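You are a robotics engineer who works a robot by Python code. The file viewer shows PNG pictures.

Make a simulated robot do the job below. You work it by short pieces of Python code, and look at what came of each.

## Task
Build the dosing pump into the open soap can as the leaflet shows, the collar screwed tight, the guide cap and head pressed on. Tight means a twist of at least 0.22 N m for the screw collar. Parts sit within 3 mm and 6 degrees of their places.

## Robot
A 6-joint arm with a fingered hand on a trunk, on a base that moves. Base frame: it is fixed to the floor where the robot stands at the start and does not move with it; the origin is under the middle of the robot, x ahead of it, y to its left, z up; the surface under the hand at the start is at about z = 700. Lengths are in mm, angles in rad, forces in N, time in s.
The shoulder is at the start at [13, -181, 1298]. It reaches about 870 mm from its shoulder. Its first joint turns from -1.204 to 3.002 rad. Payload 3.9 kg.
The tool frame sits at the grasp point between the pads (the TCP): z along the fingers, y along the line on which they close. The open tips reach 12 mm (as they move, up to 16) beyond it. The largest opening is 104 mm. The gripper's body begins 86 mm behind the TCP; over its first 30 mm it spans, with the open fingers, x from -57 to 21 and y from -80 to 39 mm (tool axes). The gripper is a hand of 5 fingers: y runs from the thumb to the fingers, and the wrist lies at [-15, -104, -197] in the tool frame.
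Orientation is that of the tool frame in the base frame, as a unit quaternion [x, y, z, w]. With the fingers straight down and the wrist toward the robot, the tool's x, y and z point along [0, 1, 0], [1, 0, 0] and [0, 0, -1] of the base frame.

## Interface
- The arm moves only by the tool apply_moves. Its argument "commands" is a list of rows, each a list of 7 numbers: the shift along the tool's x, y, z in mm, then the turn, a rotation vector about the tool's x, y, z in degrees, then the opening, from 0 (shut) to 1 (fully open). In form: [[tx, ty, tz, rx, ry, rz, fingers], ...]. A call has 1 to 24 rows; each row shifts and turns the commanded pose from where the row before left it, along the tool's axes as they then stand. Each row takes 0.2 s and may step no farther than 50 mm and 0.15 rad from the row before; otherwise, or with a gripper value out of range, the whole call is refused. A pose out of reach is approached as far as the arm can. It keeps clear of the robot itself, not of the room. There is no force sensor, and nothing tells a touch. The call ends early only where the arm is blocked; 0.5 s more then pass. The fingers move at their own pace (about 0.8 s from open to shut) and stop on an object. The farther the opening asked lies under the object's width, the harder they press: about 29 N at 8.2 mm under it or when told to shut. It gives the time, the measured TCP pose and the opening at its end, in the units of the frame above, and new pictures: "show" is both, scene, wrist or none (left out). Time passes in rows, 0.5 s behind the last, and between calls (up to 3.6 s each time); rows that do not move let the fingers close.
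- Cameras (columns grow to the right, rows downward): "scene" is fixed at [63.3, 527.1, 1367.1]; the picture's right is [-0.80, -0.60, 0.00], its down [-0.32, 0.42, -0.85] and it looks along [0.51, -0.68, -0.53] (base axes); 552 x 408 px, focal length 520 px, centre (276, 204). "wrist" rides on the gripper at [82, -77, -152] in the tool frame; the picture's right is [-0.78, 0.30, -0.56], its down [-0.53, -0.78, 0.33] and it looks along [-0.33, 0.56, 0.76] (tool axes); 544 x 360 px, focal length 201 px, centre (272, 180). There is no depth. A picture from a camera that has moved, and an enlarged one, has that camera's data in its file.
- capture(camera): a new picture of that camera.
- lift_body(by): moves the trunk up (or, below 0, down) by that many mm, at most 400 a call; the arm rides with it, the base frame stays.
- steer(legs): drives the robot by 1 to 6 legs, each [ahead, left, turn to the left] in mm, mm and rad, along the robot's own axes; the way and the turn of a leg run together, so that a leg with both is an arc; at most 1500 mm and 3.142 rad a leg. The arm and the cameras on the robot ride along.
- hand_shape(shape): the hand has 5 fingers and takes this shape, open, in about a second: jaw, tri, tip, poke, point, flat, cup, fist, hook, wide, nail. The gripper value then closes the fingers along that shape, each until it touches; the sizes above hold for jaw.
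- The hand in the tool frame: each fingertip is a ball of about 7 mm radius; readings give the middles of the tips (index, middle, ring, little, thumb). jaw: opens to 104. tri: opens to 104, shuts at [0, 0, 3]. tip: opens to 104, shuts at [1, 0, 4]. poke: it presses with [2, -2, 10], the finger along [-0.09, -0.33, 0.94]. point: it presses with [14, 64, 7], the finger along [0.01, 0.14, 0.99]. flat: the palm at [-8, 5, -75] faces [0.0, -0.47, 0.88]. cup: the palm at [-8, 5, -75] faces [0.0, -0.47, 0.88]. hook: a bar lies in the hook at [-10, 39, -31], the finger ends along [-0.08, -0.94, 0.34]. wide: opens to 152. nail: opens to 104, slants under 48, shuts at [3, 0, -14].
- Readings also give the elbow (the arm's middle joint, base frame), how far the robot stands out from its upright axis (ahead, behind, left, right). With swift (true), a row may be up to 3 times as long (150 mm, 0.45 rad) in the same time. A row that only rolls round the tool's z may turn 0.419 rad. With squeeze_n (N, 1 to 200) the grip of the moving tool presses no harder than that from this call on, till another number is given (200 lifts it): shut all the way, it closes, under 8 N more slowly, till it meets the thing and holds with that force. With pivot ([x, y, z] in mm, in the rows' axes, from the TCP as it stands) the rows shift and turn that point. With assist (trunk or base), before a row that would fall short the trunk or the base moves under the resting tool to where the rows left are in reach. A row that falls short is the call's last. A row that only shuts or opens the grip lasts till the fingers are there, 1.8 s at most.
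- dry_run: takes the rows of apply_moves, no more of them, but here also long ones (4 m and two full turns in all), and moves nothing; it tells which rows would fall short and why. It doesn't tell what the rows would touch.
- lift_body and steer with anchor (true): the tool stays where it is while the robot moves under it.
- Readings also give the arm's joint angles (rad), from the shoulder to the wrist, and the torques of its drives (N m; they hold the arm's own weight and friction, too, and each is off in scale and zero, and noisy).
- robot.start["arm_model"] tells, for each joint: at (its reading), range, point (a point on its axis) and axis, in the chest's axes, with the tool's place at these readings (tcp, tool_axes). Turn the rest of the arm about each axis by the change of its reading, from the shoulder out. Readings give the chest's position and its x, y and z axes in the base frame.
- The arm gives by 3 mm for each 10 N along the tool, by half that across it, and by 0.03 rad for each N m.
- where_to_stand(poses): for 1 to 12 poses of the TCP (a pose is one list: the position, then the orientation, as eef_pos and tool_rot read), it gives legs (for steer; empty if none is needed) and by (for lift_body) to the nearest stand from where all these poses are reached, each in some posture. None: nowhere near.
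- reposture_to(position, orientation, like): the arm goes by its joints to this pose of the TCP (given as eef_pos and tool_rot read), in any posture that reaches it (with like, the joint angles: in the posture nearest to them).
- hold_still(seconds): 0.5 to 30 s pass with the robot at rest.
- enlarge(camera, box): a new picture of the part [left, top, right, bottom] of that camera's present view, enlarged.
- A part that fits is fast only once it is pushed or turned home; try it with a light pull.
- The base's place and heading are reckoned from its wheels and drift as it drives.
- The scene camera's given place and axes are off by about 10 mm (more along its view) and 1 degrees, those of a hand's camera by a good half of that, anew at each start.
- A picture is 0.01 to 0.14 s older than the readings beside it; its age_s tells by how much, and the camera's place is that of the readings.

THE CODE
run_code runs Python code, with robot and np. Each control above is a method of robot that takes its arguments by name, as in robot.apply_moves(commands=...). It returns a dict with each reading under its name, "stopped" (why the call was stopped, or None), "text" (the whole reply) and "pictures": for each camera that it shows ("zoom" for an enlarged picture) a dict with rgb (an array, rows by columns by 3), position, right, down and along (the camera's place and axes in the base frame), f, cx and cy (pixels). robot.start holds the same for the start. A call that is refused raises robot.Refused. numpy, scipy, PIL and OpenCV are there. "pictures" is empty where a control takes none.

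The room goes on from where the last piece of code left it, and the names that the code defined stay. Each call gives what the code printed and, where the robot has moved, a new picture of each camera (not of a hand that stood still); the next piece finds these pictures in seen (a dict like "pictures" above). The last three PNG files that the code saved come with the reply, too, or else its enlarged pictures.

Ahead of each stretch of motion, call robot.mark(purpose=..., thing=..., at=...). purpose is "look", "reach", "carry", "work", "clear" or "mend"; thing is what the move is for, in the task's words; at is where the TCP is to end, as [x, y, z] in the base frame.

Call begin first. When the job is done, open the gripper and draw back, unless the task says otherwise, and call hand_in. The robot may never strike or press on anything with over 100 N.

Request:
begin()

```text
The code runs in /workdir/runs/start0.
time_s: 0.0
eef_pos: [408.1, -163.8, 1039.9]
tool_rot: [0.707, 0.707, 0.0, -0.001]
finger_gap: 103.4
shape: jaw
fingertips: [[5.4, 58.3, 3.3], [-11.2, 58.6, 4.0], [-27.7, 58.7, 0.3], [-43.1, 56.7, -19.3], [0.6, -60.0, 2.2]]
joint angles: [0.321, 0.375, 0.0, 2.306, -2.763, 1.927, -2.876]
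joint torques: [14.41, 2.16, 0.16, 4.25, 0.13, -1.07, 0.04]
elbow: [134.7, -302.4, 1010.9]
trunk travel left (down, up): [-400.0, 57.0]
robot x, y, heading: [2.3, 0.1, 0.003]
stands out: [485.0, 284.0, 284.0, 372.0]
chest position: [-26.1, -2.6, 1297.2]
chest axes: [[0.9999, 0.0, -0.0103], [0.0, 1.0, 0.0024], [0.0103, -0.0024, 0.9999]]
at 0 s; pictures: scene, wrist
```

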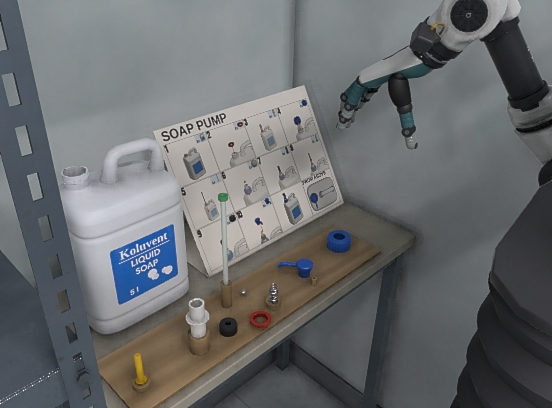

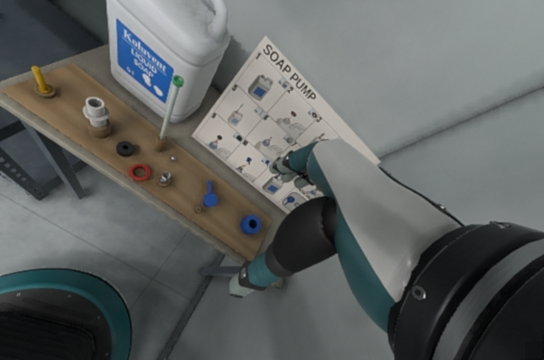

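```python
print(robot.start.keys())
print(robot.start['arm_model'])
for k,p in robot.start['pictures'].items():
    print(k,{a:b for a,b in p.items() if a!='rgb'})
from PIL import Image
def save(p,name):
    Image.fromarray(np.asarray(p['rgb']).astype(np.uint8)).save(name)
r=robot.enlarge(camera='scene',box=[145,80,350,280])
print(r['pictures']['zoom']['rgb'].shape)
save(r['pictures']['zoom'],'leaf.png')
r=robot.enlarge(camera='scene',box=[110,180,370,408])
save(r['pictures']['zoom'],'parts.png')
print(r['text'])
```

```text
dict_keys(['stopped', 'text', 'time_s', 'eef_pos', 'tool_rot', 'finger_gap', 'shape', 'fingertips', 'joint angles', 'joint torques', 'elbow', 'trunk travel left (down, up)', 'robot x, y, heading', 'stands out', 'chest position', 'chest axes', 'pictures', 'arm_model'])
{'at': [0.32166, 0.37594, 0.0, 2.30593, -2.76286, 1.92615, -2.87665], 'range': [[-1.15192, 2.96706], [-0.40143, 2.56563], [0.0, 0.0], [0.03491, 2.51327], [-2.86234, 2.86234], [-2.00713, 2.00713], [-3.00197, 3.00197]], 'point': [[39.3, -108.4, 1.3], [39.3, -178.1, 1.5], [68.5, -214.8, -86.0], [165.1, -300.3, -280.7], [239.7, -284.4, -213.8], [331.2, -173.7, -53.6], [364.6, -173.9, -97.3]], 'axis': [[0.0, -1.0, 0.0024], [-0.9486, -0.0007, -0.3166], [0.0, 0.0, 0.0], [-0.1163, -0.9293, 0.3506], [0.5061, 0.2483, 0.826], [-0.2079, 0.9645, -0.1625], [0.6087, -0.0025, -0.7934]], 'slides': [False, False, False, False, False, False, False], 'tcp': [437.3, -159.3, -250.0], 'tool_axes': [[-0.0002, 1.0, -0.0033], [1.0, 0.0002, 0.0087], [0.0087, -0.0033, -1.0]]}
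scene {'position': array([  63.3,  527.1, 1367.1]), 'right': array([-0.7962, -0.605 ,  0.    ]), 'down': array([-0.3178,  0.4183, -0.8509]), 'along': array([ 0.5148, -0.6775, -0.5253]), 'f': 519.8, 'cx': 276.0, 'cy': 204.0, 'age_s': 0.121}
wrist {'position': array([ 331.5,  -82. , 1193.1]), 'right': array([ 0.2997, -0.7759,  0.5552]), 'down': array([-0.7774, -0.5359, -0.3292]), 'along': array([ 0.5529, -0.3329, -0.7638]), 'f': 201.1, 'cx': 272.0, 'cy': 180.0, 'age_s': 0.051}
(408, 552, 3)
1.79 times; it has an f, cx and cy of its own
at 0 s; pictures: leaf.png, parts.png
```

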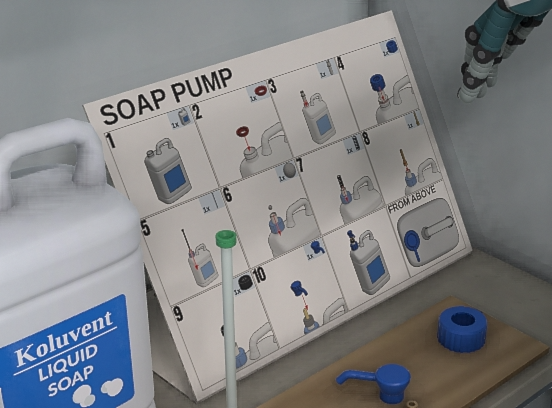

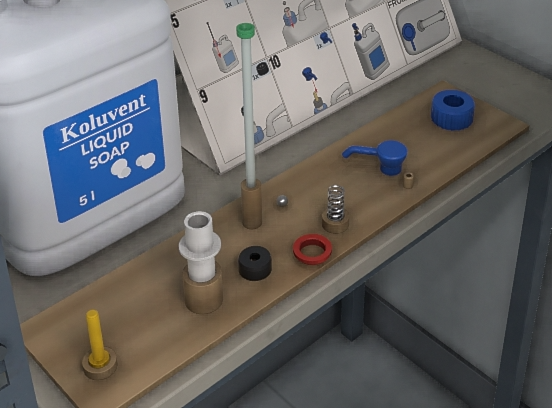

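```python
def zoom(cam,box):
    return robot.enlarge(camera=cam,box=box)['pictures']['zoom']
def up(p,s=2):
    im=Image.fromarray(np.asarray(p['rgb']).astype(np.uint8))
    return im.resize((im.width*s,im.height*s),Image.LANCZOS)
def sheet(ps,name,cols=2,s=1):
    ims=[up(p,s) for p in ps]
    w=max(i.width for i in ims);h=max(i.height for i in ims)
    rows=(len(ims)+cols-1)//cols
    S=Image.new('RGB',(w*cols,h*rows))
    for i,im in enumerate(ims): S.paste(im,((i%cols)*w,(i//cols)*h))
    S.save(name)
sheet([zoom('scene',b) for b in [[160,125,252,193],[205,105,297,173],[240,90,332,158],[180,170,272,238]]],'a.png')
sheet([zoom('scene',b) for b in [[225,150,317,218],[260,135,352,203],[195,205,287,273],[260,170,352,238]]],'b.png')
```

```text
at 0 s; pictures: a.png, b.png
```

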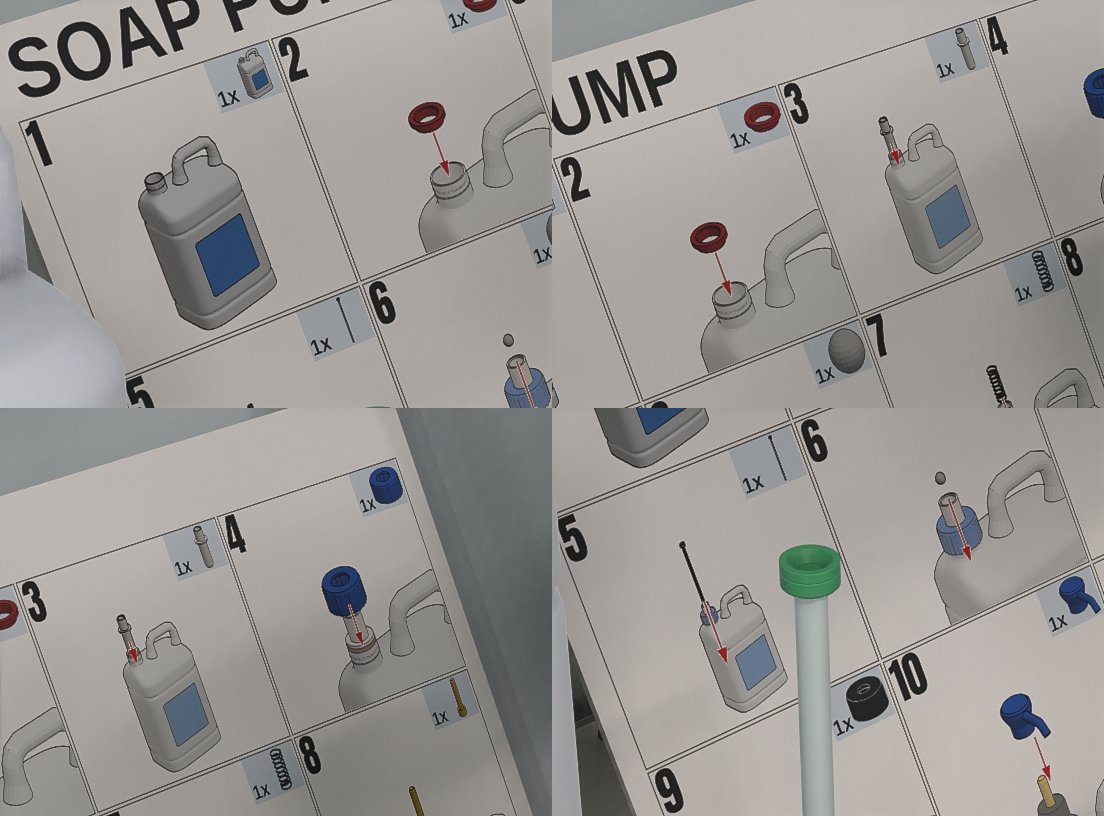

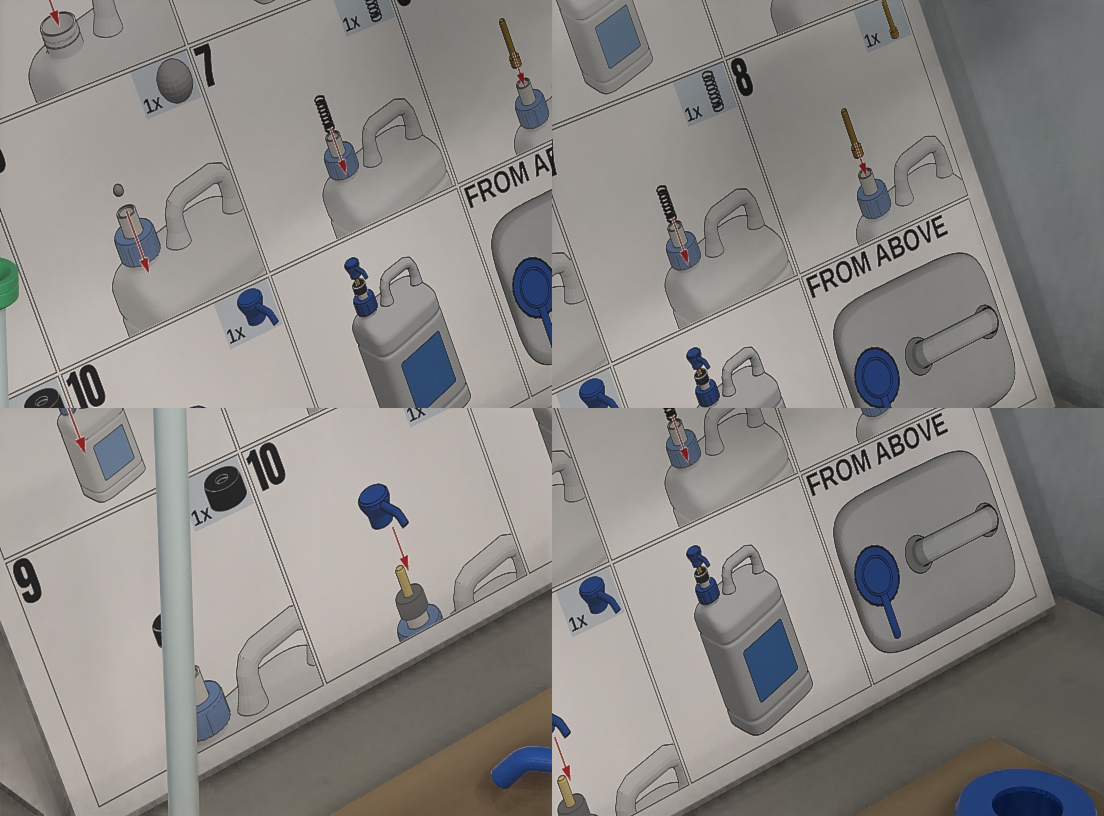

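```python
Z={}
Z['neck']=zoom('scene',[30,140,122,208])
Z['piston']=zoom('scene',[95,335,187,403])
Z['body']=zoom('scene',[160,292,252,360])
Z['ring']=zoom('scene',[210,272,302,340])
Z['head']=zoom('scene',[265,222,357,290])
Z['tubetop']=zoom('scene',[180,180,272,248])
Z['tubebot']=zoom('scene',[180,250,272,318])
sheet([Z[k] for k in ['neck','piston','body','ring']],'a.png')
sheet([Z[k] for k in ['head','tubetop','tubebot']],'b.png')
W={}
W['a']=zoom('wrist',[15,50,135,140])
W['b']=zoom('wrist',[100,125,220,215])
W['c']=zoom('wrist',[170,165,290,255])
W['d']=zoom('wrist',[90,0,240,110])
sheet(list(W.values()),'c.png')
for k,p in Z.items(): print(k,p['f'],p['cx'],p['cy'],p['rgb'].shape)
for k,p in W.items(): print(k,p['f'],p['cx'],p['cy'],p['rgb'].shape)
```

```text
neck 3118.8 1476.0 384.0 (408, 552, 3)
piston 3118.8 1086.0 -786.0 (408, 552, 3)
body 3118.8 696.0 -528.0 (408, 552, 3)
ring 3118.8 396.0 -408.0 (408, 552, 3)
head 3118.8 66.0 -108.0 (408, 552, 3)
tubetop 3118.8 576.0 144.0 (408, 552, 3)
tubebot 3118.8 576.0 -276.0 (408, 552, 3)
a 804.4 1060.0 520.0 (360, 544, 3)
b 804.4 720.0 220.0 (360, 544, 3)
c 804.4 440.0 60.0 (360, 544, 3)
d 658.1 622.2 589.1 (360, 544, 3)
at 0 s; pictures: a.png, b.png, c.png
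```

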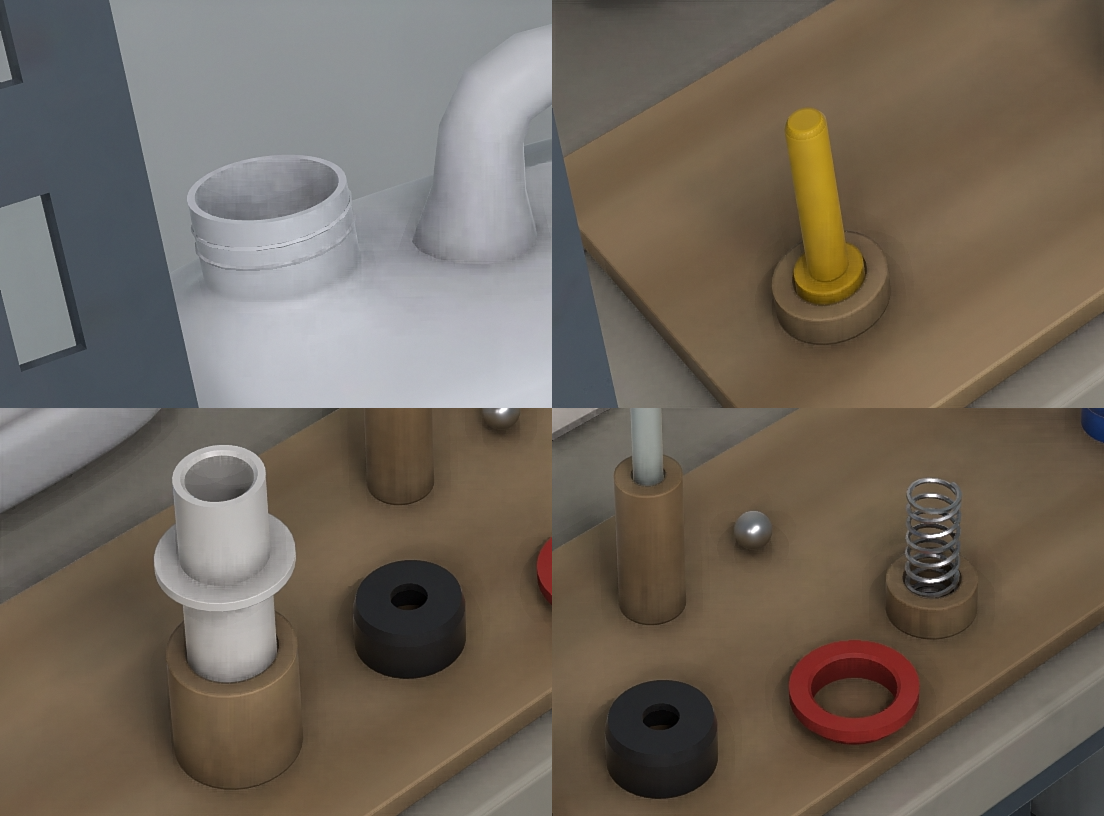

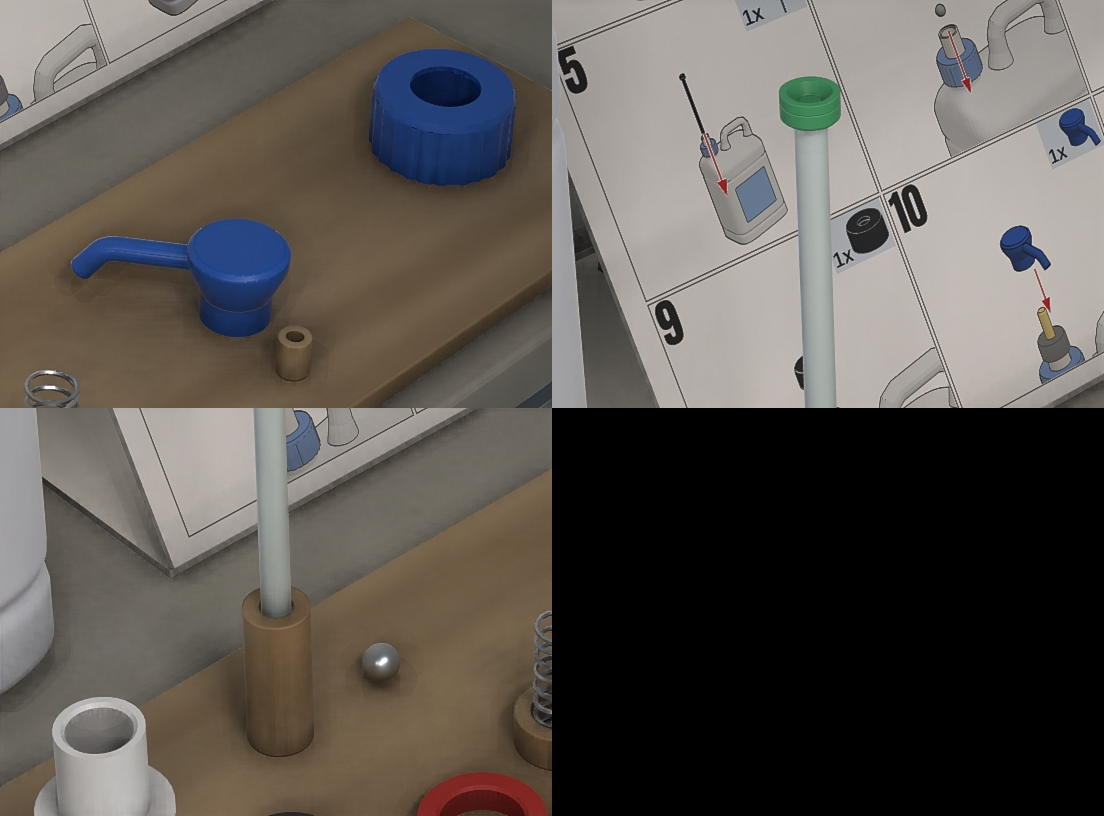

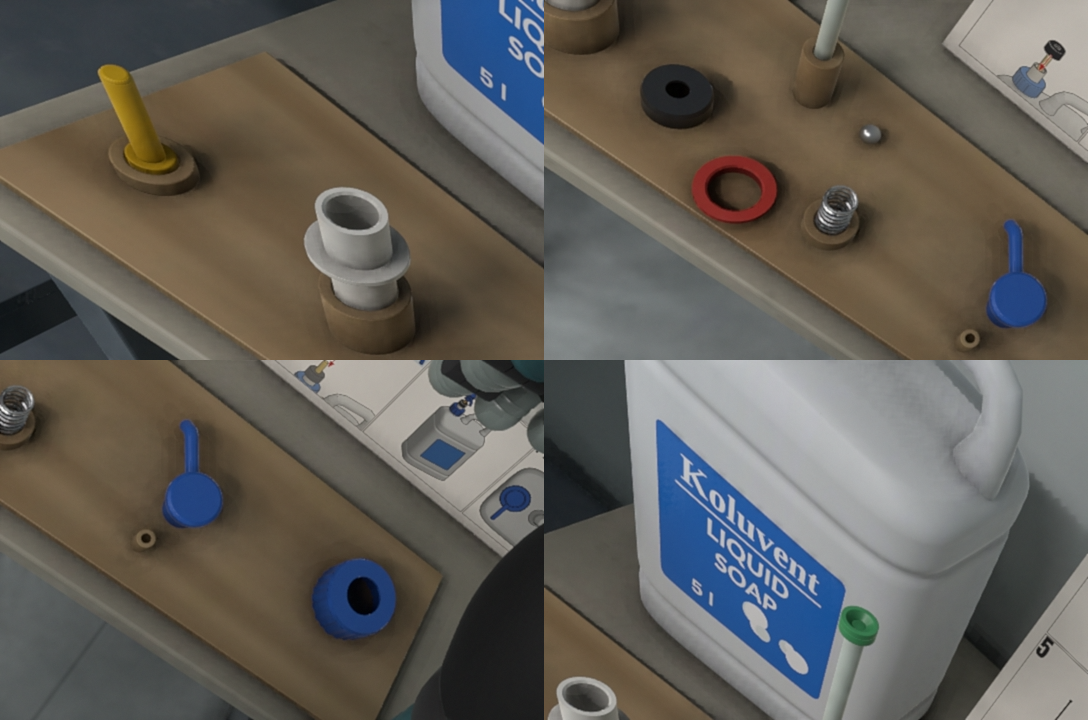

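```python
from scipy.spatial.transform import Rotation as Rot
from scipy.optimize import least_squares
np.set_printoptions(precision=2,suppress=True,linewidth=150)
def ray(p,u,v):
    d=np.array(p['along'])+np.array(p['right'])*(u-p['cx'])/p['f']+np.array(p['down'])*(v-p['cy'])/p['f']
    return np.array(p['position'],float),d/np.linalg.norm(d)
def proj(p,X):
    d=np.asarray(X,float)-p['position']
    z=d@p['along']
    return np.stack([p['cx']+p['f']*(d@p['right'])/z,p['cy']+p['f']*(d@p['down'])/z],-1)
def tri(*rays):
    A=np.zeros((3,3));b=np.zeros(3)
    for o,d in rays:
        M=np.eye(3)-np.outer(d,d);A+=M;b+=M@o
    X=np.linalg.solve(A,b)
    return X,[np.linalg.norm(np.cross(X-o,d)) for o,d in rays]
def atz(p,u,v,z):
    o,d=ray(p,u,v);return o+d*(z-o[2])/d[2]
C={'piston':((Z['piston'],254,123),(W['a'],113,73)),
'body':((Z['body'],219,66),(W['a'],351,209)),
'guide':((Z['ring'],109,307),(W['b'],133,89)),
'ring':((Z['ring'],302,276),(W['b'],190,188)),
'ball':((Z['ring'],201,122),(W['b'],327,133)),
'spring':((Z['ring'],381,83),(W['b'],297,198)),
'head':((Z['head'],239,248),(W['c'],194,137)),
'stand':((Z['head'],295,336),(W['c'],146,178)),
'collar':((Z['head'],444,86),(W['c'],363,235)),
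'tube':((Z['tubetop'],257,92),(W['d'],315,263)),
'corner':((Z['head'],410,19),(W['c'],442,216)),
}
for k,(a,b) in C.items():
    X,e=tri(ray(*a),ray(*b));print(k,X,np.round(e,1), 'mm/px',((X-a[0]['position'])@a[0]['along'])/a[0]['f'])
sheet([zoom('scene',[320,80,440,168]),zoom('scene',[370,0,552,135]),zoom('scene',[40,130,250,340]),zoom('wrist',[220,120,400,300])],'a.png')
```

```text
piston [551.82 221.92 768.02] [2.5 2.5] mm/px 0.24783491767878235
body [536.36 111.9  802.24] [0.3 0.3] mm/px 0.26342064603124193
guide [526.98  54.09 719.24] [0.3 0.3] mm/px 0.2884084392313325
ring [497.19   3.83 710.7 ] [1.2 1.2] mm/px 0.2958476127218675
ball [567.35 -32.05 708.61] [1.8 1.8] mm/px 0.31557313855482033
spring [506.05 -44.59 748.16] [2.4 2.4] mm/px 0.30151902423552257
head [ 513.58 -153.74  728.4 ] [4.1 4.1] mm/px 0.3297999313668203
stand [ 483.77 -143.67  712.27] [3.8 3.8] mm/px 0.3254083131878444
collar [ 514.55 -282.56  721.04] [5.5 5.5] mm/px 0.35918356588538547
tube [567.59   5.21 938.7 ] [0.1 0.1] mm/px 0.2687654363801037
corner [ 568.53 -348.28  693.4 ] [6.3 6.3] mm/px 0.3870248394988717
at 0 s; pictures: a.png
```

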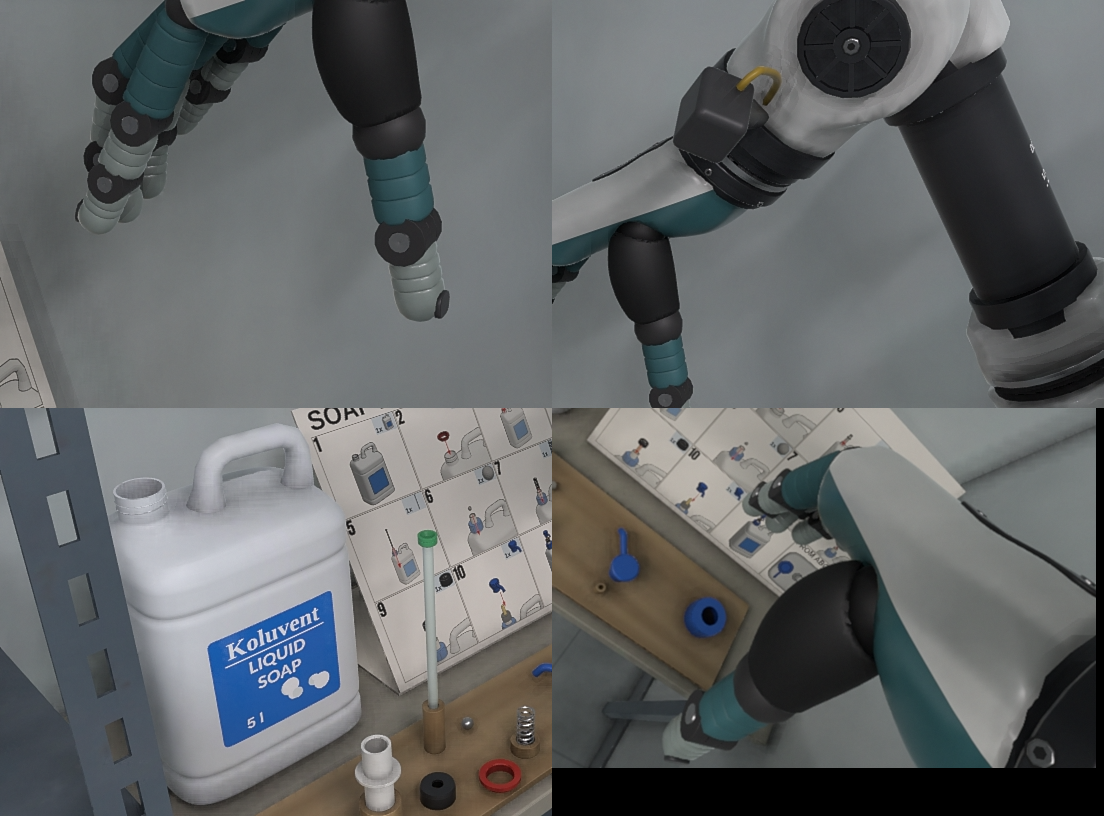

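```python
Z['can']=zoom('scene',[50,130,210,248])
Z['label']=zoom('scene',[80,215,210,335])
W['can']=zoom('wrist',[150,0,250,66])
W['left']=zoom('wrist',[0,0,150,100])
sheet([Z['can'],Z['label'],W['can'],W['left']],'a.png')
S0=robot.capture(camera='scene')['pictures']['scene']
W0=robot.capture(camera='wrist')['pictures']['wrist']
up(S0,2).save('b.png');up(W0,2).save('c.png')
```

```text
at 0 s; pictures: a.png, b.png, c.png
```

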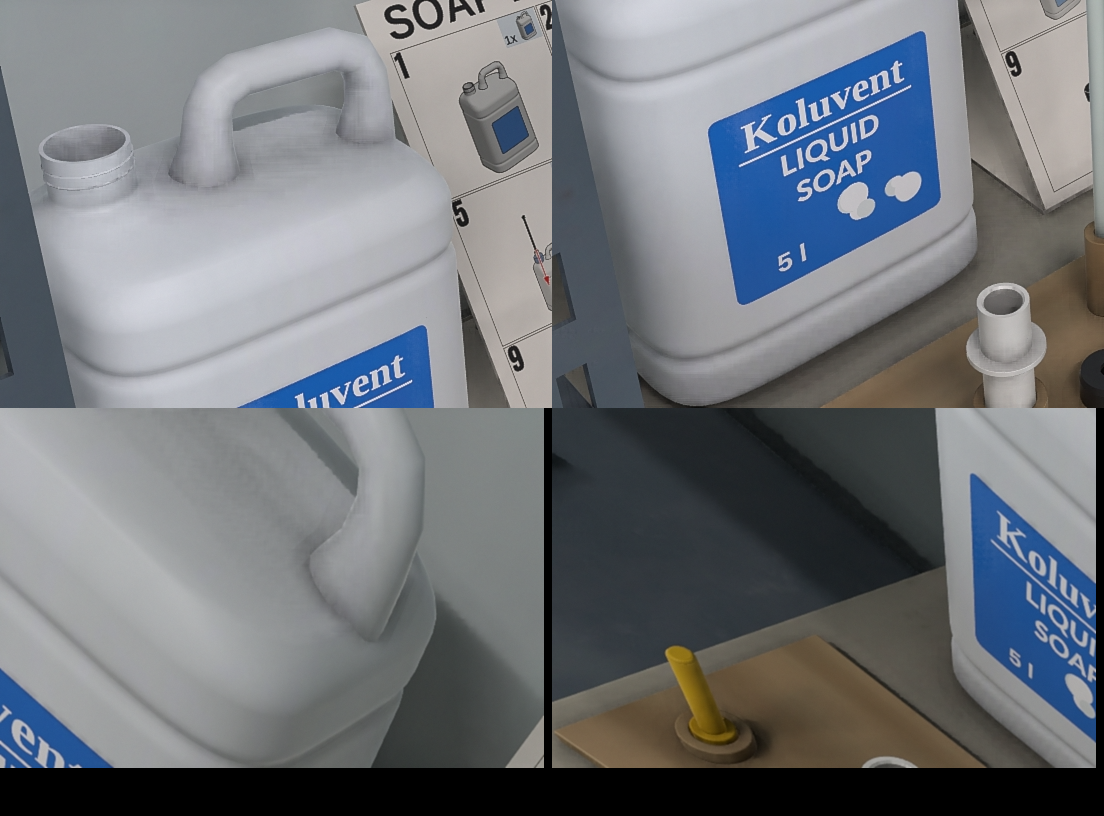

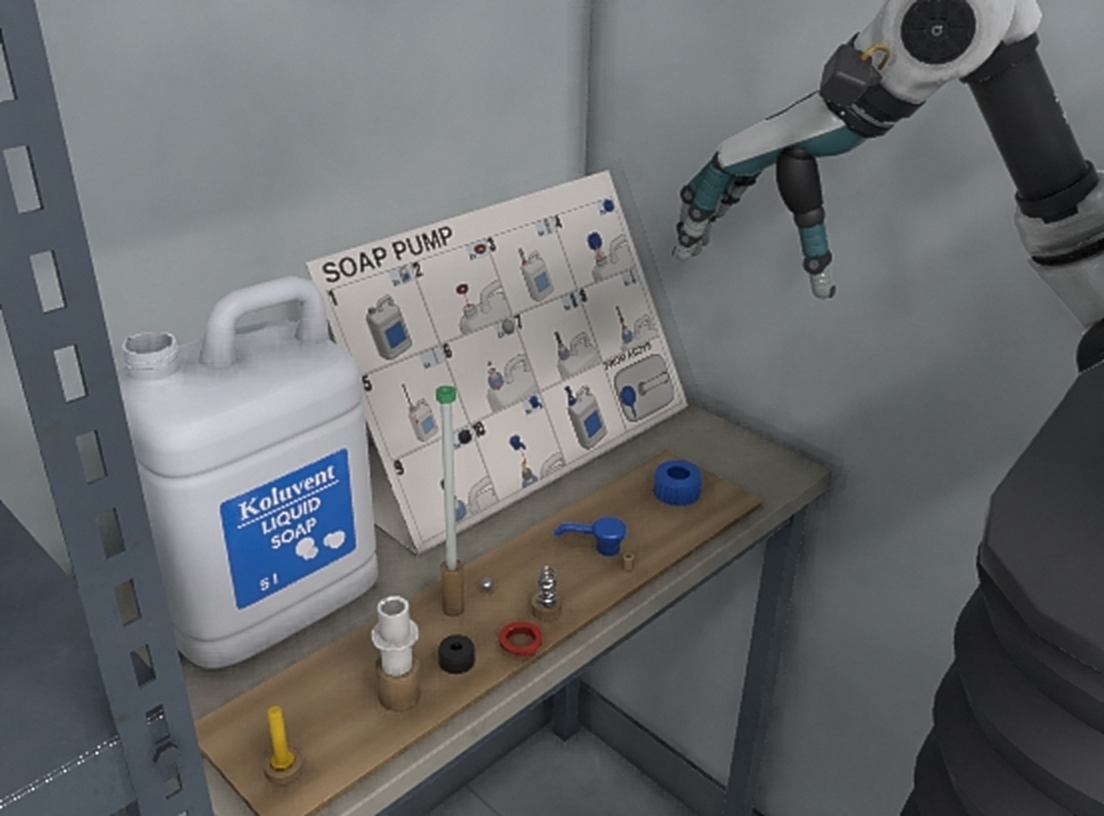

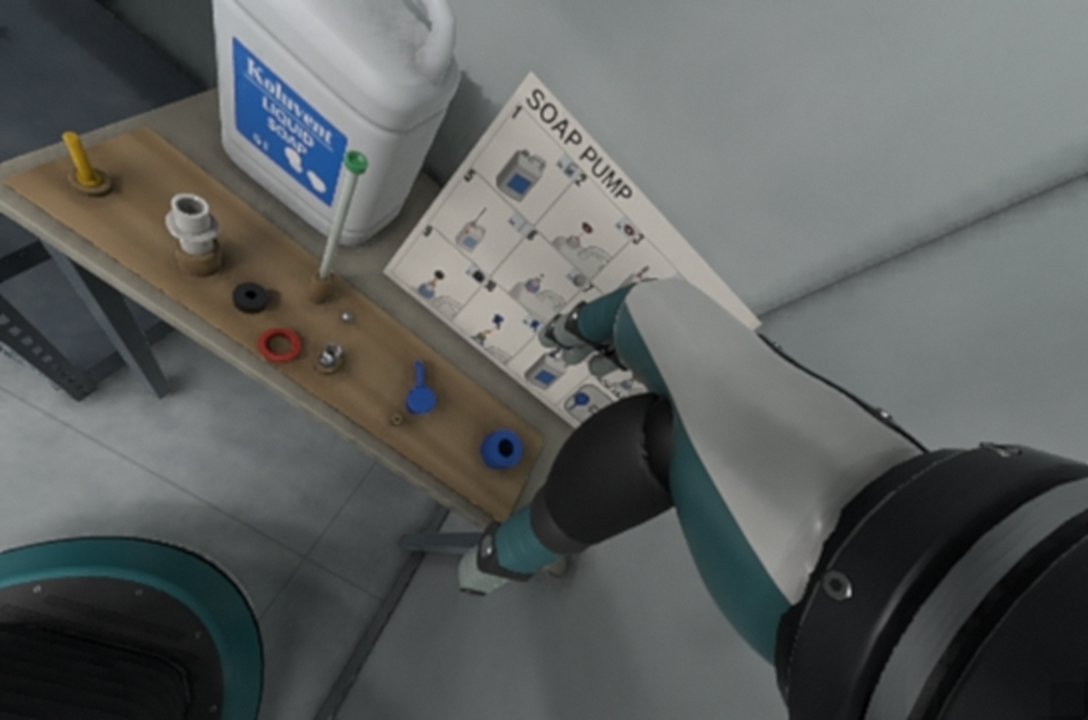

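```python
C2={'labTL':((Z['label'],707-552,124),(W['d'],113,58)),
'labTR':((Z['label'],926-552,29),(W['d'],304,208)),
'labBL':((Z['label'],739-552,307),(W['d'],121,231)),
'labBR':((Z['label'],942-552,202),(W['d'],275,342)),
'leafTL':((S0,305/2,264/2),(W0,532/2,71/2)),
'leafBL':((S0,418/2,553/2),(W0,384/2,272/2)),
'leafTR':((S0,608/2,170/2),(W0,760/2,323/2)),
'handleR':((Z['can'],365,130),(W['can'],365,585-408)),
'boardBL':((S0,196/2,724/2),(W0,146/2,127/2)),
}
for k,(a,b) in C2.items():
    X,e=tri(ray(*a),ray(*b));print(k,X,np.round(e,1))
print('table FR',atz(S0,829/2,472/2,697),'BR',atz(S0,692/2,405/2,697))
print('table front (wrist)',atz(W0,0,197/2,697),atz(W0,480/2,518/2,697),'left edge',atz(W0,0,163/2,697),atz(W0,215/2,88/2,697))
print('rack foot',atz(W0,83/2,398/2,0),'table leg',atz(W0,163/2,396/2,0),atz(W0,560/2,572/2,0))
print('right wall base',atz(W0,330/2,715/2,0),atz(W0,440/2,525/2,0))
print('base front',atz(W0,255/2,620/2,250),atz(W0,100/2,537/2,250))
o,d=ray(Z['neck'],268,188)
for x in (640,660,680,700,720): 
    X=o+d*(x-o[0])/d[0];print(X,(X-o)@Z['neck']['along']/3118.8)
o,d=ray(Z['neck'],475,245)
for x in (640,660,680,700,720): print('hl',o+d*(x-o[0])/d[0])
for uv in [(38,0),(213,816),(0,250),(165,816)]:
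    o,d=ray(S0,uv[0]/2,uv[1]/2);print('post',o+d*(490-o[0])/d[0])
```

```text
labTL [665.68 163.05 871.75] [4. 4.]
labTR [647.42  48.53 878.18] [3.6 3.6]
labBL [667.78 162.12 753.45] [8.2 8.2]
labBR [650.49  46.9  760.62] [0.6 0.6]
leafTL [792.94 -50.63 967.56] [1.8 1.8]
leafBL [655.92 -32.05 701.88] [0.5 0.5]
leafTR [ 697.65 -409.53  986.2 ] [3.5 3.5]
handleR [711.62  17.19 947.78] [0.6 0.6]
boardBL [638.36 239.94 710.59] [2.7 2.7]
table FR [ 391.68 -415.9   697.  ] BR [ 586.84 -447.18  697.  ]
table front (wrist) [497.64 253.35 697.  ] [ 432.5  -294.27  697.  ] left edge [525.14 276.85 697.  ] [746.94 249.06 697.  ]
rack foot [444.82 339.63   0.  ] table leg [511.85 238.28   0.  ] [ 533.63 -924.44    0.  ]
right wall base [  72.75 -429.45    0.  ] [ 510.6  -485.02    0.  ]
base front [ 218.38 -165.51  250.  ] [257.08  96.38 250.  ]
[ 640.    206.01 1044.38] 0.2192986176913238
[ 660.    194.87 1033.19] 0.22690391048450304
[ 680.    183.74 1022.  ] 0.23450920327768227
[ 700.    172.6  1010.81] 0.2421144960708615
[720.   161.46 999.62] 0.24971978886404078
hl [ 640.    158.1  1008.83]
hl [660.  145.3 996.4]
hl [680.   132.51 983.98]
hl [700.   119.71 971.55]
hl [720.   106.91 959.13]
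post [ 490.    303.03 1288.07]
post [490.   319.53 802.79]
post [ 490.    345.39 1195.71]
post [490.   348.01 833.01]
at 0 s; pictures: none, as the robot has not moved
```

```python
AM=robot.start['arm_model']
Q0=np.array(AM['at']);PT=np.array(AM['point']);AX=np.array(AM['axis']);RG=np.array(AM['range'])
TA=np.array(AM['tool_axes']).T; TA=Rot.from_matrix(TA).as_matrix(); TP=np.array(AM['tcp'])
IDX=[0,1,3,4,5,6]
def rod(a,t):
    a=a/np.linalg.norm(a);K=np.array([[0,-a[2],a[1]],[a[2],0,-a[0]],[-a[1],a[0],0]])
    return np.eye(3)+np.sin(t)*K+(1-np.cos(t))*K@K
def fk(q,full=False):
    R=np.eye(3);t=np.zeros(3);pts=[];axs=[]
    for i in IDX:
        pts.append(R@PT[i]+t);axs.append(R@AX[i])
        Ri=rod(AX[i],q[i]-Q0[i]);t=R@(PT[i]-Ri@PT[i])+t;R=R@Ri
    if full: return R@TP+t,R@TA,np.array(pts),np.array(axs)
    return R@TP+t,R@TA
def ik(p,R,q,it=40):
    q=np.array(q,float)
    for _ in range(it):
        pp,RR,pts,axs=fk(q,True)
        e=np.r_[p-pp,200*Rot.from_matrix(R@RR.T).as_rotvec()]
        if np.linalg.norm(e)<0.3: return q,0
        J=np.r_[np.cross(axs,pp-pts).T,200*axs.T]
        dq=J.T@np.linalg.solve(J@J.T+25*np.eye(6),e)
        m=np.abs(dq).max()
        if m>0.4:dq*=0.4/m
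        q[IDX]+=dq;q=np.clip(q,RG[:,0],RG[:,1])
    return q,np.linalg.norm(e)
RD=np.array([[0,1,0],[1,0,0],[0,0,-1.]]).T
def Rz(d): return Rot.from_euler('z',d,degrees=True).as_matrix()
def down(psi): return Rz(psi)@RD
def chest(bx,by,h,dz):
    R=Rz(h);return np.array([bx,by,1297.2+dz])+R@np.array([-28.4,-2.7,0]),R
def reach(P,R,st,q=Q0):
    c,Rc=chest(*st)
    return ik(Rc.T@(np.array(P)-c),Rc.T@R,q)
def yawrange(P,st,q0=Q0,ys=range(-90,121,15)):
    return ''.join('#' if reach(P,down(y),st,q0)[1]==0 else '.' for y in ys)
PP={'ring':(497,4,707),'body':(536,112,790),'collar':(514,-283,715),'tube':(567,5,935),'ball':(567,-32,708),'piston':(552,222,760),'head':(514,-154,722),'neck':(733,154,990),'neck+':(733,154,1120),'neck++':(733,154,1290)}
import time
QF=Q0.copy();QF[4]+=np.pi;QF[5]*=-1;QF[6]+=np.pi
for st in [(0,0,0,0),(100,150,0,0),(130,150,20,0),(130,100,30,0),(150,200,0,0)]:
    print(st)
    for k,P in PP.items(): print('  %-8s'%k,yawrange(P,st),yawrange(P,st,QF))
q=lambda R:Rot.from_matrix(R).as_quat().round(4).tolist()
print(robot.where_to_stand(poses=[list(map(float,PP[k]))+q(down(y)) for k,y in [('ring',0),('collar',0),('piston',20),('neck',0),('neck',60),('neck+',20)]]))
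```

```text
(0, 0, 0, 0)
  ring     ............... ........#####..
  body     ............... ...............
  collar   ............... ###########....
  tube     ............... .........#####.
  ball     ............... ....######.....
  piston   ............... ...............
  head     ............... ############...
  neck     ............... ...............
  neck+    ............... ...............
  neck++   ............... ...............
(100, 150, 0, 0)
  ring     ............... ###############
  body     ............... .........######
  collar   ....#.......... ###########....
  tube     ............... ......######...
  ball     ............... ##############.
  piston   ............... .............##
  head     ............... ###############
  neck     ............... ........####...
  neck+    ............... ........#####..
  neck++   ............... ........####...
(130, 150, 20, 0)
  ring     .......#....... ###############
  body     ............... #....##########
  collar   .....#......... #########.#####
  tube     .....####...... .##############
  ball     ............... ###############
  piston   ............... .........######
  head     ......#........ ##########.....
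  neck     ............... .#############.
  neck+    ............... ..##########...
  neck++   ............... ...............
(130, 100, 30, 0)
  ring     ........#...... ###############
  body     ............... ###.###########
  collar   ##............. #######.#######
  tube     ......####..... ..#######...###
  ball     .......#....... ###############
  piston   ............... ........#######
  head     ............... ###########....
  neck     ............... .#############.
  neck+    ............... ...#########...
  neck++   ............... ...............
(150, 200, 0, 0)
  ring     ............... ###############
  body     ............... ........######.
  collar   ....#.......... ###########....
  tube     ......#........ ....#########..
  ball     ............... ###############
  piston   ............... ...........####
  head     .....#......... ###############
  neck     ............... ........######.
  neck+    ............... ........####...
  neck++   ............... ...............
{'stopped': None, 'text': 'legs: [[75.0, -75.0, 0.0], [0.0, 0.0, 1.047]]\nby: 0.0', 'legs': [[75.0, -75.0, 0.0], [0.0, 0.0, 1.047]], 'by': 0.0, 'pictures': {}}
at 0 s; pictures: scene, wrist
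```

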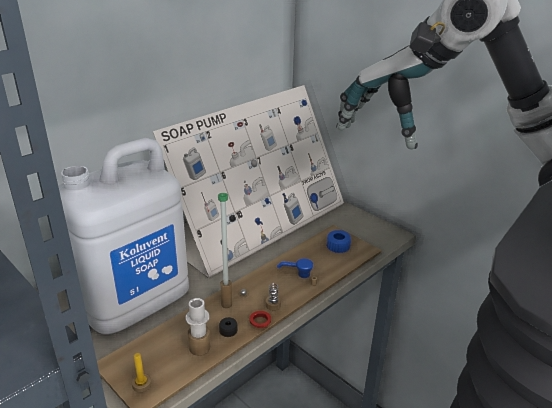

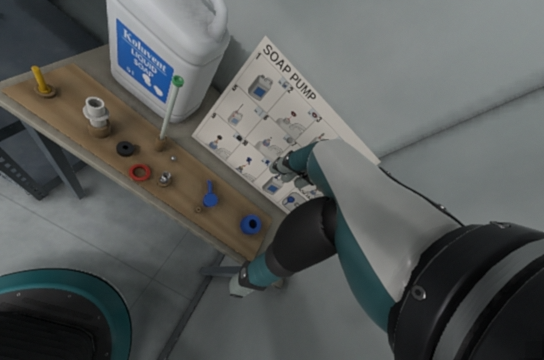

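```python
from PIL import ImageDraw
import cv2
def crop(p,box,s=3,gamma=1.0):
    l,t,r,b=box
    a=np.asarray(p['rgb']).astype(np.uint8)[t:b,l:r]
    a=cv2.resize(a,None,fx=s,fy=s,interpolation=cv2.INTER_CUBIC)
    if gamma!=1: a=(255*(a/255.)**gamma).astype(np.uint8)
    o=dict(p);o['rgb']=a;o['f']=p['f']*s;o['cx']=(p['cx']-l)*s;o['cy']=(p['cy']-t)*s
    return o
K={}
K['ring']=crop(Z['ring'],(210,210,394,346),3,.7)
K['guide']=crop(Z['ring'],(20,262,204,398),3,.5)
K['collar']=crop(Z['head'],(352,45,536,190),3,.7)
K['neck']=crop(Z['neck'],(180,150,364,300),3,1.3)
sheet(list(K.values()),'a.png')
```

```text
at 0 s; pictures: a.png
```

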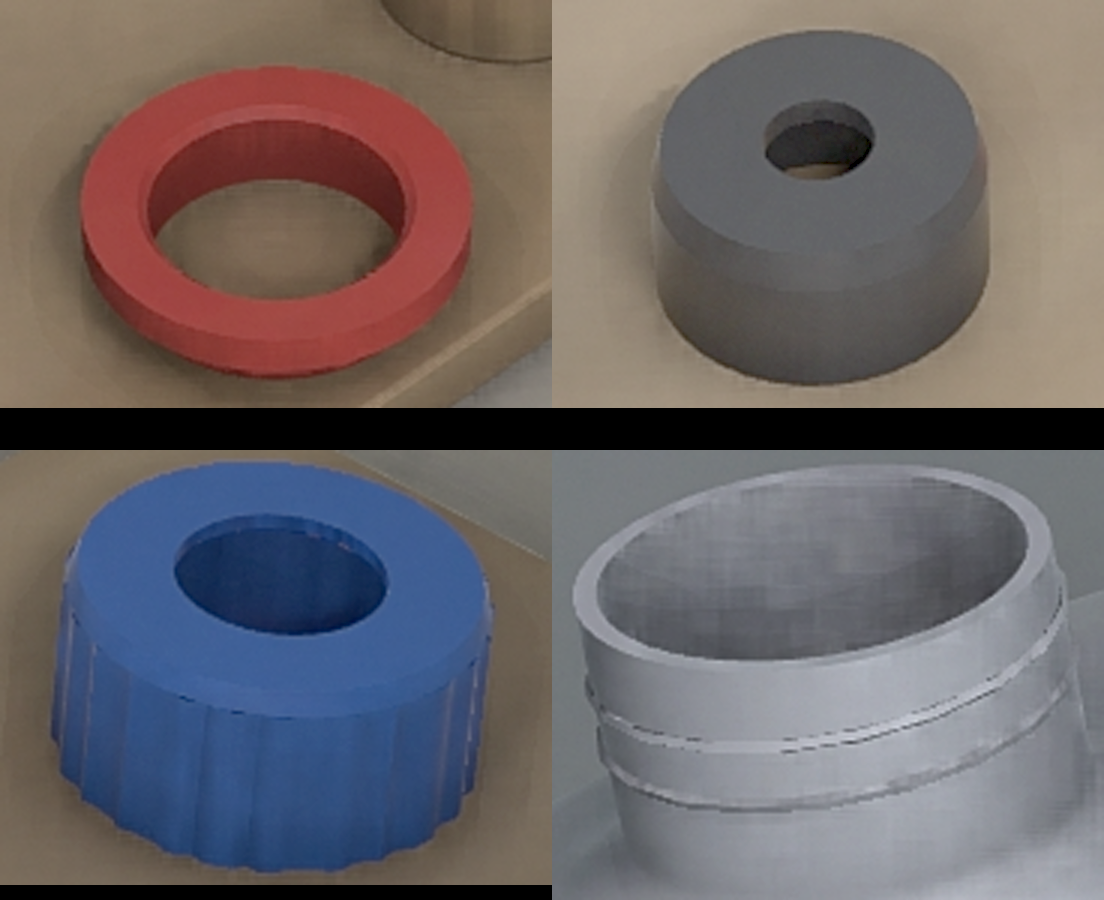

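```python
print('spout',atz(Z['head'],100,245,724),atz(Z['head'],239,248,730),atz(W['c'],190,70,724),atz(W['c'],194,137,730))
KEY=[('ring',(497,4,712),0),('body',(536,112,795),25),('collar',(514,-283,720),0),('tube',(567,5,940),20),('tube+',(567,5,1100),20),('ball',(567,-32,708),0),('spring',(506,-45,745),0),('piston',(552,222,765),55),('head',(514,-154,725),-45),('n0',(733,154,995),-15),('n1',(733,154,995),85),('n2',(733,154,1120),80),('n3',(733,154,1290),30)]
def margin(q):
    m=np.minimum(q-RG[:,0],RG[:,1]-q)[IDX].min()
    pp,RR,pts,axs=fk(q,True)
    J=np.r_[np.cross(axs,pp-pts).T,250*axs.T]
    return m,np.linalg.svd(J)[1][-1]
res=[]
for bx in (110,140,165):
  for by in (0,50,100,150,200):
    for h in (10,25,40,55):
      for dz in (0,50):
        st=(bx,by,h,dz);ms=[];ss=[];bad=[]
        for k,P,y in KEY:
            qq,e=reach(P,down(y),st,QF)
            if e: bad.append(k);continue
            m,s=margin(qq);ms.append(m);ss.append(s)
        res.append((len(bad),-min(ss) if ss else 0,st,min(ms) if ms else 0,bad))
res.sort()
for r in res[:25]: print(r)
```

```text
spout [ 549.7  -131.67  724.  ] [ 507.9  -151.85  730.  ] [ 556.01 -131.09  724.  ] [ 517.12 -152.5   730.  ]
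(0, np.float64(-51.59878059891772), (110, 150, 10, 50), np.float64(0.011215854482475862), [])
(0, np.float64(-41.39934086234246), (110, 200, 10, 50), np.float64(0.008398772282850908), [])
(1, np.float64(-60.98893350587639), (110, 150, 10, 0), np.float64(0.006760499508563278), ['tube+'])
(1, np.float64(-60.71895112155622), (110, 0, 25, 50), np.float64(0.0076068614972392146), ['body'])
(1, np.float64(-47.03169409353666), (110, 50, 25, 50), np.float64(0.04187880438647973), ['tube+'])
(1, np.float64(-35.201091998734626), (110, 200, 10, 0), np.float64(0.034118236895110066), ['n3'])
(1, np.float64(-29.625588250977266), (140, 200, 10, 50), np.float64(0.03456486824856664), ['n3'])
(1, np.float64(-27.819361827054074), (110, 100, 25, 50), np.float64(0.002403587389785411), ['n3'])
(2, np.float64(-54.708925955378774), (110, 50, 25, 0), np.float64(0.027352839711478838), ['tube+', 'n3'])
(2, np.float64(-41.60148518971719), (110, 0, 40, 0), np.float64(0.12444369755321816), ['tube+', 'n3'])
(2, np.float64(-40.33839649280695), (140, 0, 40, 0), np.float64(0.06859549566278755), ['tube+', 'n3'])
(2, np.float64(-38.609790415446824), (140, 50, 25, 50), np.float64(0.021785257282761483), ['tube+', 'n3'])
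(2, np.float64(-37.01782778369056), (165, 0, 55, 50), np.float64(0.04885564888869243), ['tube+', 'n3'])
(2, np.float64(-34.4676318737899), (140, 0, 55, 50), np.float64(0.07380822947978416), ['tube+', 'n3'])
(2, np.float64(-32.121434833410554), (110, 100, 25, 0), np.float64(0.054153033077588564), ['tube+', 'n3'])
(2, np.float64(-30.51387910163847), (140, 50, 40, 0), np.float64(0.008360223488239171), ['tube+', 'n3'])
(2, np.float64(-30.316819141619554), (110, 0, 40, 50), np.float64(0.196837420292946), ['tube+', 'n3'])
(2, np.float64(-28.8279220550248), (140, 0, 40, 50), np.float64(0.12367022371967845), ['tube+', 'n3'])
(2, np.float64(-28.510783758838333), (165, 0, 40, 50), np.float64(0.05837817187314104), ['tube+', 'n3'])
(2, np.float64(-27.053870649386155), (110, 50, 40, 0), np.float64(0.07574729464843832), ['tube+', 'n3'])
(2, np.float64(-23.275048252266178), (165, 50, 40, 50), np.float64(0.09685422184649184), ['tube+', 'n3'])
(2, np.float64(-22.045128208630118), (110, 0, 55, 50), np.float64(0.10823343778210215), ['tube+', 'n3'])
(2, np.float64(-21.840764762040806), (110, 150, 25, 50), np.float64(0.1268827586121175), ['tube+', 'n3'])
(2, np.float64(-19.6564163653744), (140, 50, 40, 50), np.float64(0.14358165192851047), ['tube+', 'n3'])
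(2, np.float64(-18.61723790368717), (140, 100, 25, 50), np.float64(0.08568464219348049), ['tube+', 'n3'])
at 0 s; pictures: none, as the robot has not moved
```

```python
def show(st,keys=KEY,q0=QF):
    print(st)
    for k,P,y in keys:
        R=down(y) if np.isscalar(y) else y
        qq,e=reach(P,R,st,q0);c,Rc=chest(*st)
        pts=fk(qq,True)[2]
        print('  %-7s'%k,qq[IDX],round(e,1),np.round(margin(qq),2),'elbow',(Rc@pts[2]+c).round(),'wr',(Rc@pts[4]+c).round())
show((110,150,10,50));show((110,50,25,50));show((110,0,40,50));show((60,50,35,50))
```

```text
(110, 150, 10, 50)
  ring    [-0.22 -0.09  1.48 -0.28 -0.63  0.3 ] 0 [ 0.31 74.64] elbow [ 104.   -5. 1021.] wr [392. -11. 909.]
  body    [-0.09 -0.27  1.68 -0.06 -0.97 -0.35] 0 [  0.13 109.38] elbow [ 139.   62. 1029.] wr [448.  54. 992.]
  collar  [-0.23  0.6   1.28  0.67 -0.46 -0.02] 0 [ 0.92 52.15] elbow [ 151. -216. 1076.] wr [ 409. -298.  917.]
  tube    [ 0.    0.06  2.08  0.16 -1.44 -0.12] 0 [ 0.43 89.17] elbow [ 186.  -41. 1018.] wr [ 474.  -45. 1137.]
  tube+   [ 0.32  0.09  2.32  0.21 -2.   -0.02] 0 [ 0.01 51.6 ] elbow [ 289.  -33. 1046.] wr [ 474.  -45. 1297.]
  ball    [-0.03  0.03  1.29 -0.14 -0.62  0.27] 0 [ 0.43 76.8 ] elbow [ 174.  -33. 1017.] wr [462. -47. 905.]
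  spring  [-0.25  0.04  1.63 -0.11 -0.74  0.26] 0 [ 0.44 93.59] elbow [ 102.  -50. 1021.] wr [401. -60. 942.]
  piston  [ 0.14 -0.35  1.33  0.14 -1.02 -0.86] 0 [  0.06 114.97] elbow [ 205.   96. 1044.] wr [504. 128. 962.]
  head    [-0.16  0.15  1.37 -0.5  -0.9   1.26] 0 [ 0.55 92.52] elbow [ 138.  -79. 1021.] wr [429. -91. 922.]
  n0      [ 0.62 -0.36  1.21 -0.65 -1.3   0.57] 0 [  0.04 111.6 ] elbow [ 334.  125. 1115.] wr [ 628.  166. 1192.]
  n1      [ 0.91 -0.04  0.94  0.59 -1.63 -1.17] 0 [ 0.36 65.88] elbow [ 426.   36. 1171.] wr [ 739.   49. 1192.]
  n2      [ 1.   -0.05  1.18  0.59 -1.86 -0.92] 0 [ 0.15 88.95] elbow [ 440.   40. 1196.] wr [ 730.   48. 1317.]
  n3      [ 1.18 -0.21  1.4   0.03 -1.95 -0.16] 0 [  0.06 120.16] elbow [ 446.   96. 1253.] wr [ 650.   89. 1487.]
(110, 50, 25, 50)
  ring    [-0.28 -0.16  1.46 -0.62 -0.64  0.75] 0 [ 0.24 64.94] elbow [ 119.  -89. 1026.] wr [392. -11. 909.]
  body    [-0.11 -0.31  1.65 -0.29 -0.89 -0.03] 0 [ 0.09 98.39] elbow [ 150.  -19. 1032.] wr [448.  54. 992.]
  collar  [-0.57  0.55  1.45 -0.04 -0.35  0.9 ] 0 [ 0.59 47.03] elbow [ 156. -321. 1095.] wr [ 409. -298.  917.]
  tube    [-0.09 -0.02  2.16 -0.06 -1.42  0.07] 0 [ 0.36 85.61] elbow [ 194. -105. 1016.] wr [ 474.  -45. 1137.]
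  tube+   [ 0.28 -0.02  2.4  -0.08 -2.01  0.03] 6.8 [ 0.   50.39] elbow [ 302.  -53. 1039.] wr [ 474.  -45. 1297.]
  ball    [-0.13 -0.    1.34 -0.43 -0.65  0.71] 0 [ 0.4  71.47] elbow [ 183. -115. 1017.] wr [462. -47. 905.]
  spring  [-0.35 -0.05  1.65 -0.42 -0.74  0.64] 0 [ 0.35 82.37] elbow [ 114. -131. 1028.] wr [401. -60. 942.]
  piston  [ 0.16 -0.33  1.28  0.01 -0.89 -0.57] 0 [  0.07 102.98] elbow [ 224.   21. 1044.] wr [504. 128. 962.]
  head    [-0.29  0.09  1.48 -0.61 -1.06  1.53] 0 [  0.49 101.16] elbow [ 149. -164. 1024.] wr [429. -91. 922.]
  n0      [ 0.63 -0.27  1.21 -0.68 -1.39  0.77] 0 [  0.13 113.18] elbow [ 352.   60. 1109.] wr [ 628.  166. 1192.]
  n1      [ 0.79  0.07  1.16  0.61 -1.6  -0.96] 0 [ 0.4  88.15] elbow [ 438.  -23. 1138.] wr [ 739.   49. 1192.]
  n2      [ 0.91  0.07  1.36  0.6  -1.83 -0.72] 0 [  0.18 104.43] elbow [ 459.  -12. 1170.] wr [ 730.   48. 1317.]
  n3      [ 1.15 -0.12  1.46 -0.06 -1.97 -0.03] 0 [  0.04 127.85] elbow [ 462.   60. 1242.] wr [ 650.   89. 1487.]
(110, 0, 40, 50)
  ring    [-0.34 -0.11  1.48 -0.74 -0.73  1.1 ] 0 [ 0.29 71.1 ] elbow [ 150. -157. 1028.] wr [393. -11. 909.]
  body    [-0.15 -0.2   1.68 -0.38 -0.9   0.31] 0 [ 0.2  96.83] elbow [ 178.  -92. 1024.] wr [448.  54. 992.]
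  collar  [-0.81  0.57  1.44 -0.65 -0.34  1.78] 0 [ 0.34 30.32] elbow [ 212. -386. 1136.] wr [ 410. -298.  917.]
  tube    [-0.24  0.16  2.24 -0.1  -1.41  0.43] 0 [ 0.27 74.35] elbow [ 233. -205. 1025.] wr [ 474.  -45. 1137.]
  tube+   [ 0.12  0.28  2.51  0.05 -2.01  0.44] 9.7 [ 0.   32.86] elbow [ 347. -159. 1037.] wr [ 478.  -43. 1294.]
  ball    [-0.24  0.07  1.4  -0.53 -0.73  1.06] 0 [ 0.47 76.05] elbow [ 212. -183. 1021.] wr [462. -47. 905.]
  spring  [-0.44 -0.    1.68 -0.57 -0.8   1.01] 0 [ 0.4  82.42] elbow [ 147. -205. 1037.] wr [401. -60. 942.]
  piston  [ 0.13 -0.2   1.33 -0.03 -0.85 -0.29] 0 [  0.2  100.07] elbow [ 248.  -34. 1031.] wr [504. 128. 962.]
  head    [-0.42  0.13  1.57 -0.57 -1.19  1.77] 0 [  0.53 109.19] elbow [ 181. -232. 1037.] wr [429. -91. 922.]
  n0      [ 0.58 -0.07  1.33 -0.58 -1.52  0.9 ] 0 [  0.33 122.28] elbow [ 379.   18. 1090.] wr [ 628.  166. 1192.]
  n1      [ 0.63  0.32  1.38  0.76 -1.56 -0.74] 0 [  0.45 101.09] elbow [ 461.  -77. 1112.] wr [ 739.   49. 1192.]
  n2      [ 0.77  0.34  1.55  0.75 -1.79 -0.5 ] 0 [  0.22 102.88] elbow [ 490.  -64. 1147.] wr [ 730.   48. 1317.]
  n3      [ 1.09  0.11  1.59 -0.01 -2.01  0.09] 11.7 [  0.   110.84] elbow [ 492.   38. 1225.] wr [ 650.   89. 1487.]
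(60, 50, 35, 50)
  ring    [-0.26  0.02  1.44 -0.54 -0.71  0.95] 0 [ 0.42 74.18] elbow [ 131. -129. 1021.] wr [392. -11. 909.]
  body    [-0.07 -0.07  1.63 -0.2  -0.93  0.21] 0 [  0.33 104.35] elbow [ 165.  -70. 1017.] wr [448.  54. 992.]
  collar  [-0.64  0.65  1.31 -0.26 -0.25  1.36] 0 [ 0.51 27.19] elbow [ 179. -333. 1120.] wr [ 410. -298.  917.]
  tube    [-0.17  0.4   2.14  0.13 -1.34  0.47] 0 [ 0.38 76.  ] elbow [ 227. -210. 1043.] wr [ 474.  -45. 1137.]
  tube+   [ 0.05  0.75  2.43  0.47 -1.76  0.74] 0 [ 0.08 24.55] elbow [ 335. -253. 1108.] wr [ 474.  -45. 1297.]
  ball    [-0.13  0.17  1.3  -0.35 -0.67  0.9 ] 0 [ 0.57 75.69] elbow [ 194. -146. 1022.] wr [462. -47. 905.]
  spring  [-0.35  0.15  1.62 -0.37 -0.79  0.9 ] 0 [ 0.55 87.75] elbow [ 132. -181. 1031.] wr [401. -60. 942.]
  piston  [ 0.21 -0.11  1.27  0.14 -0.88 -0.41] 0 [  0.29 104.78] elbow [ 232.   -6. 1033.] wr [504. 128. 962.]
  head    [-0.31  0.25  1.46 -0.45 -1.12  1.68] 0 [  0.65 108.62] elbow [ 164. -200. 1035.] wr [429. -91. 922.]
  n0      [ 0.67 -0.01  1.18 -0.49 -1.42  0.84] 0 [  0.39 110.46] elbow [ 359.   42. 1109.] wr [ 628.  166. 1192.]
  n1      [ 0.82  0.31  1.05  0.77 -1.53 -0.96] 0 [ 0.48 70.91] elbow [ 436.  -32. 1156.] wr [ 739.   49. 1192.]
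  n2      [ 0.92  0.34  1.27  0.75 -1.75 -0.7 ] 0 [ 0.26 86.66] elbow [ 455.  -28. 1185.] wr [ 730.   48. 1317.]
  n3      [ 1.16  0.16  1.41  0.09 -1.93  0.03] 0 [  0.08 109.81] elbow [ 458.   44. 1246.] wr [ 650.   89. 1487.]
at 0 s; pictures: none, as the robot has not moved
```

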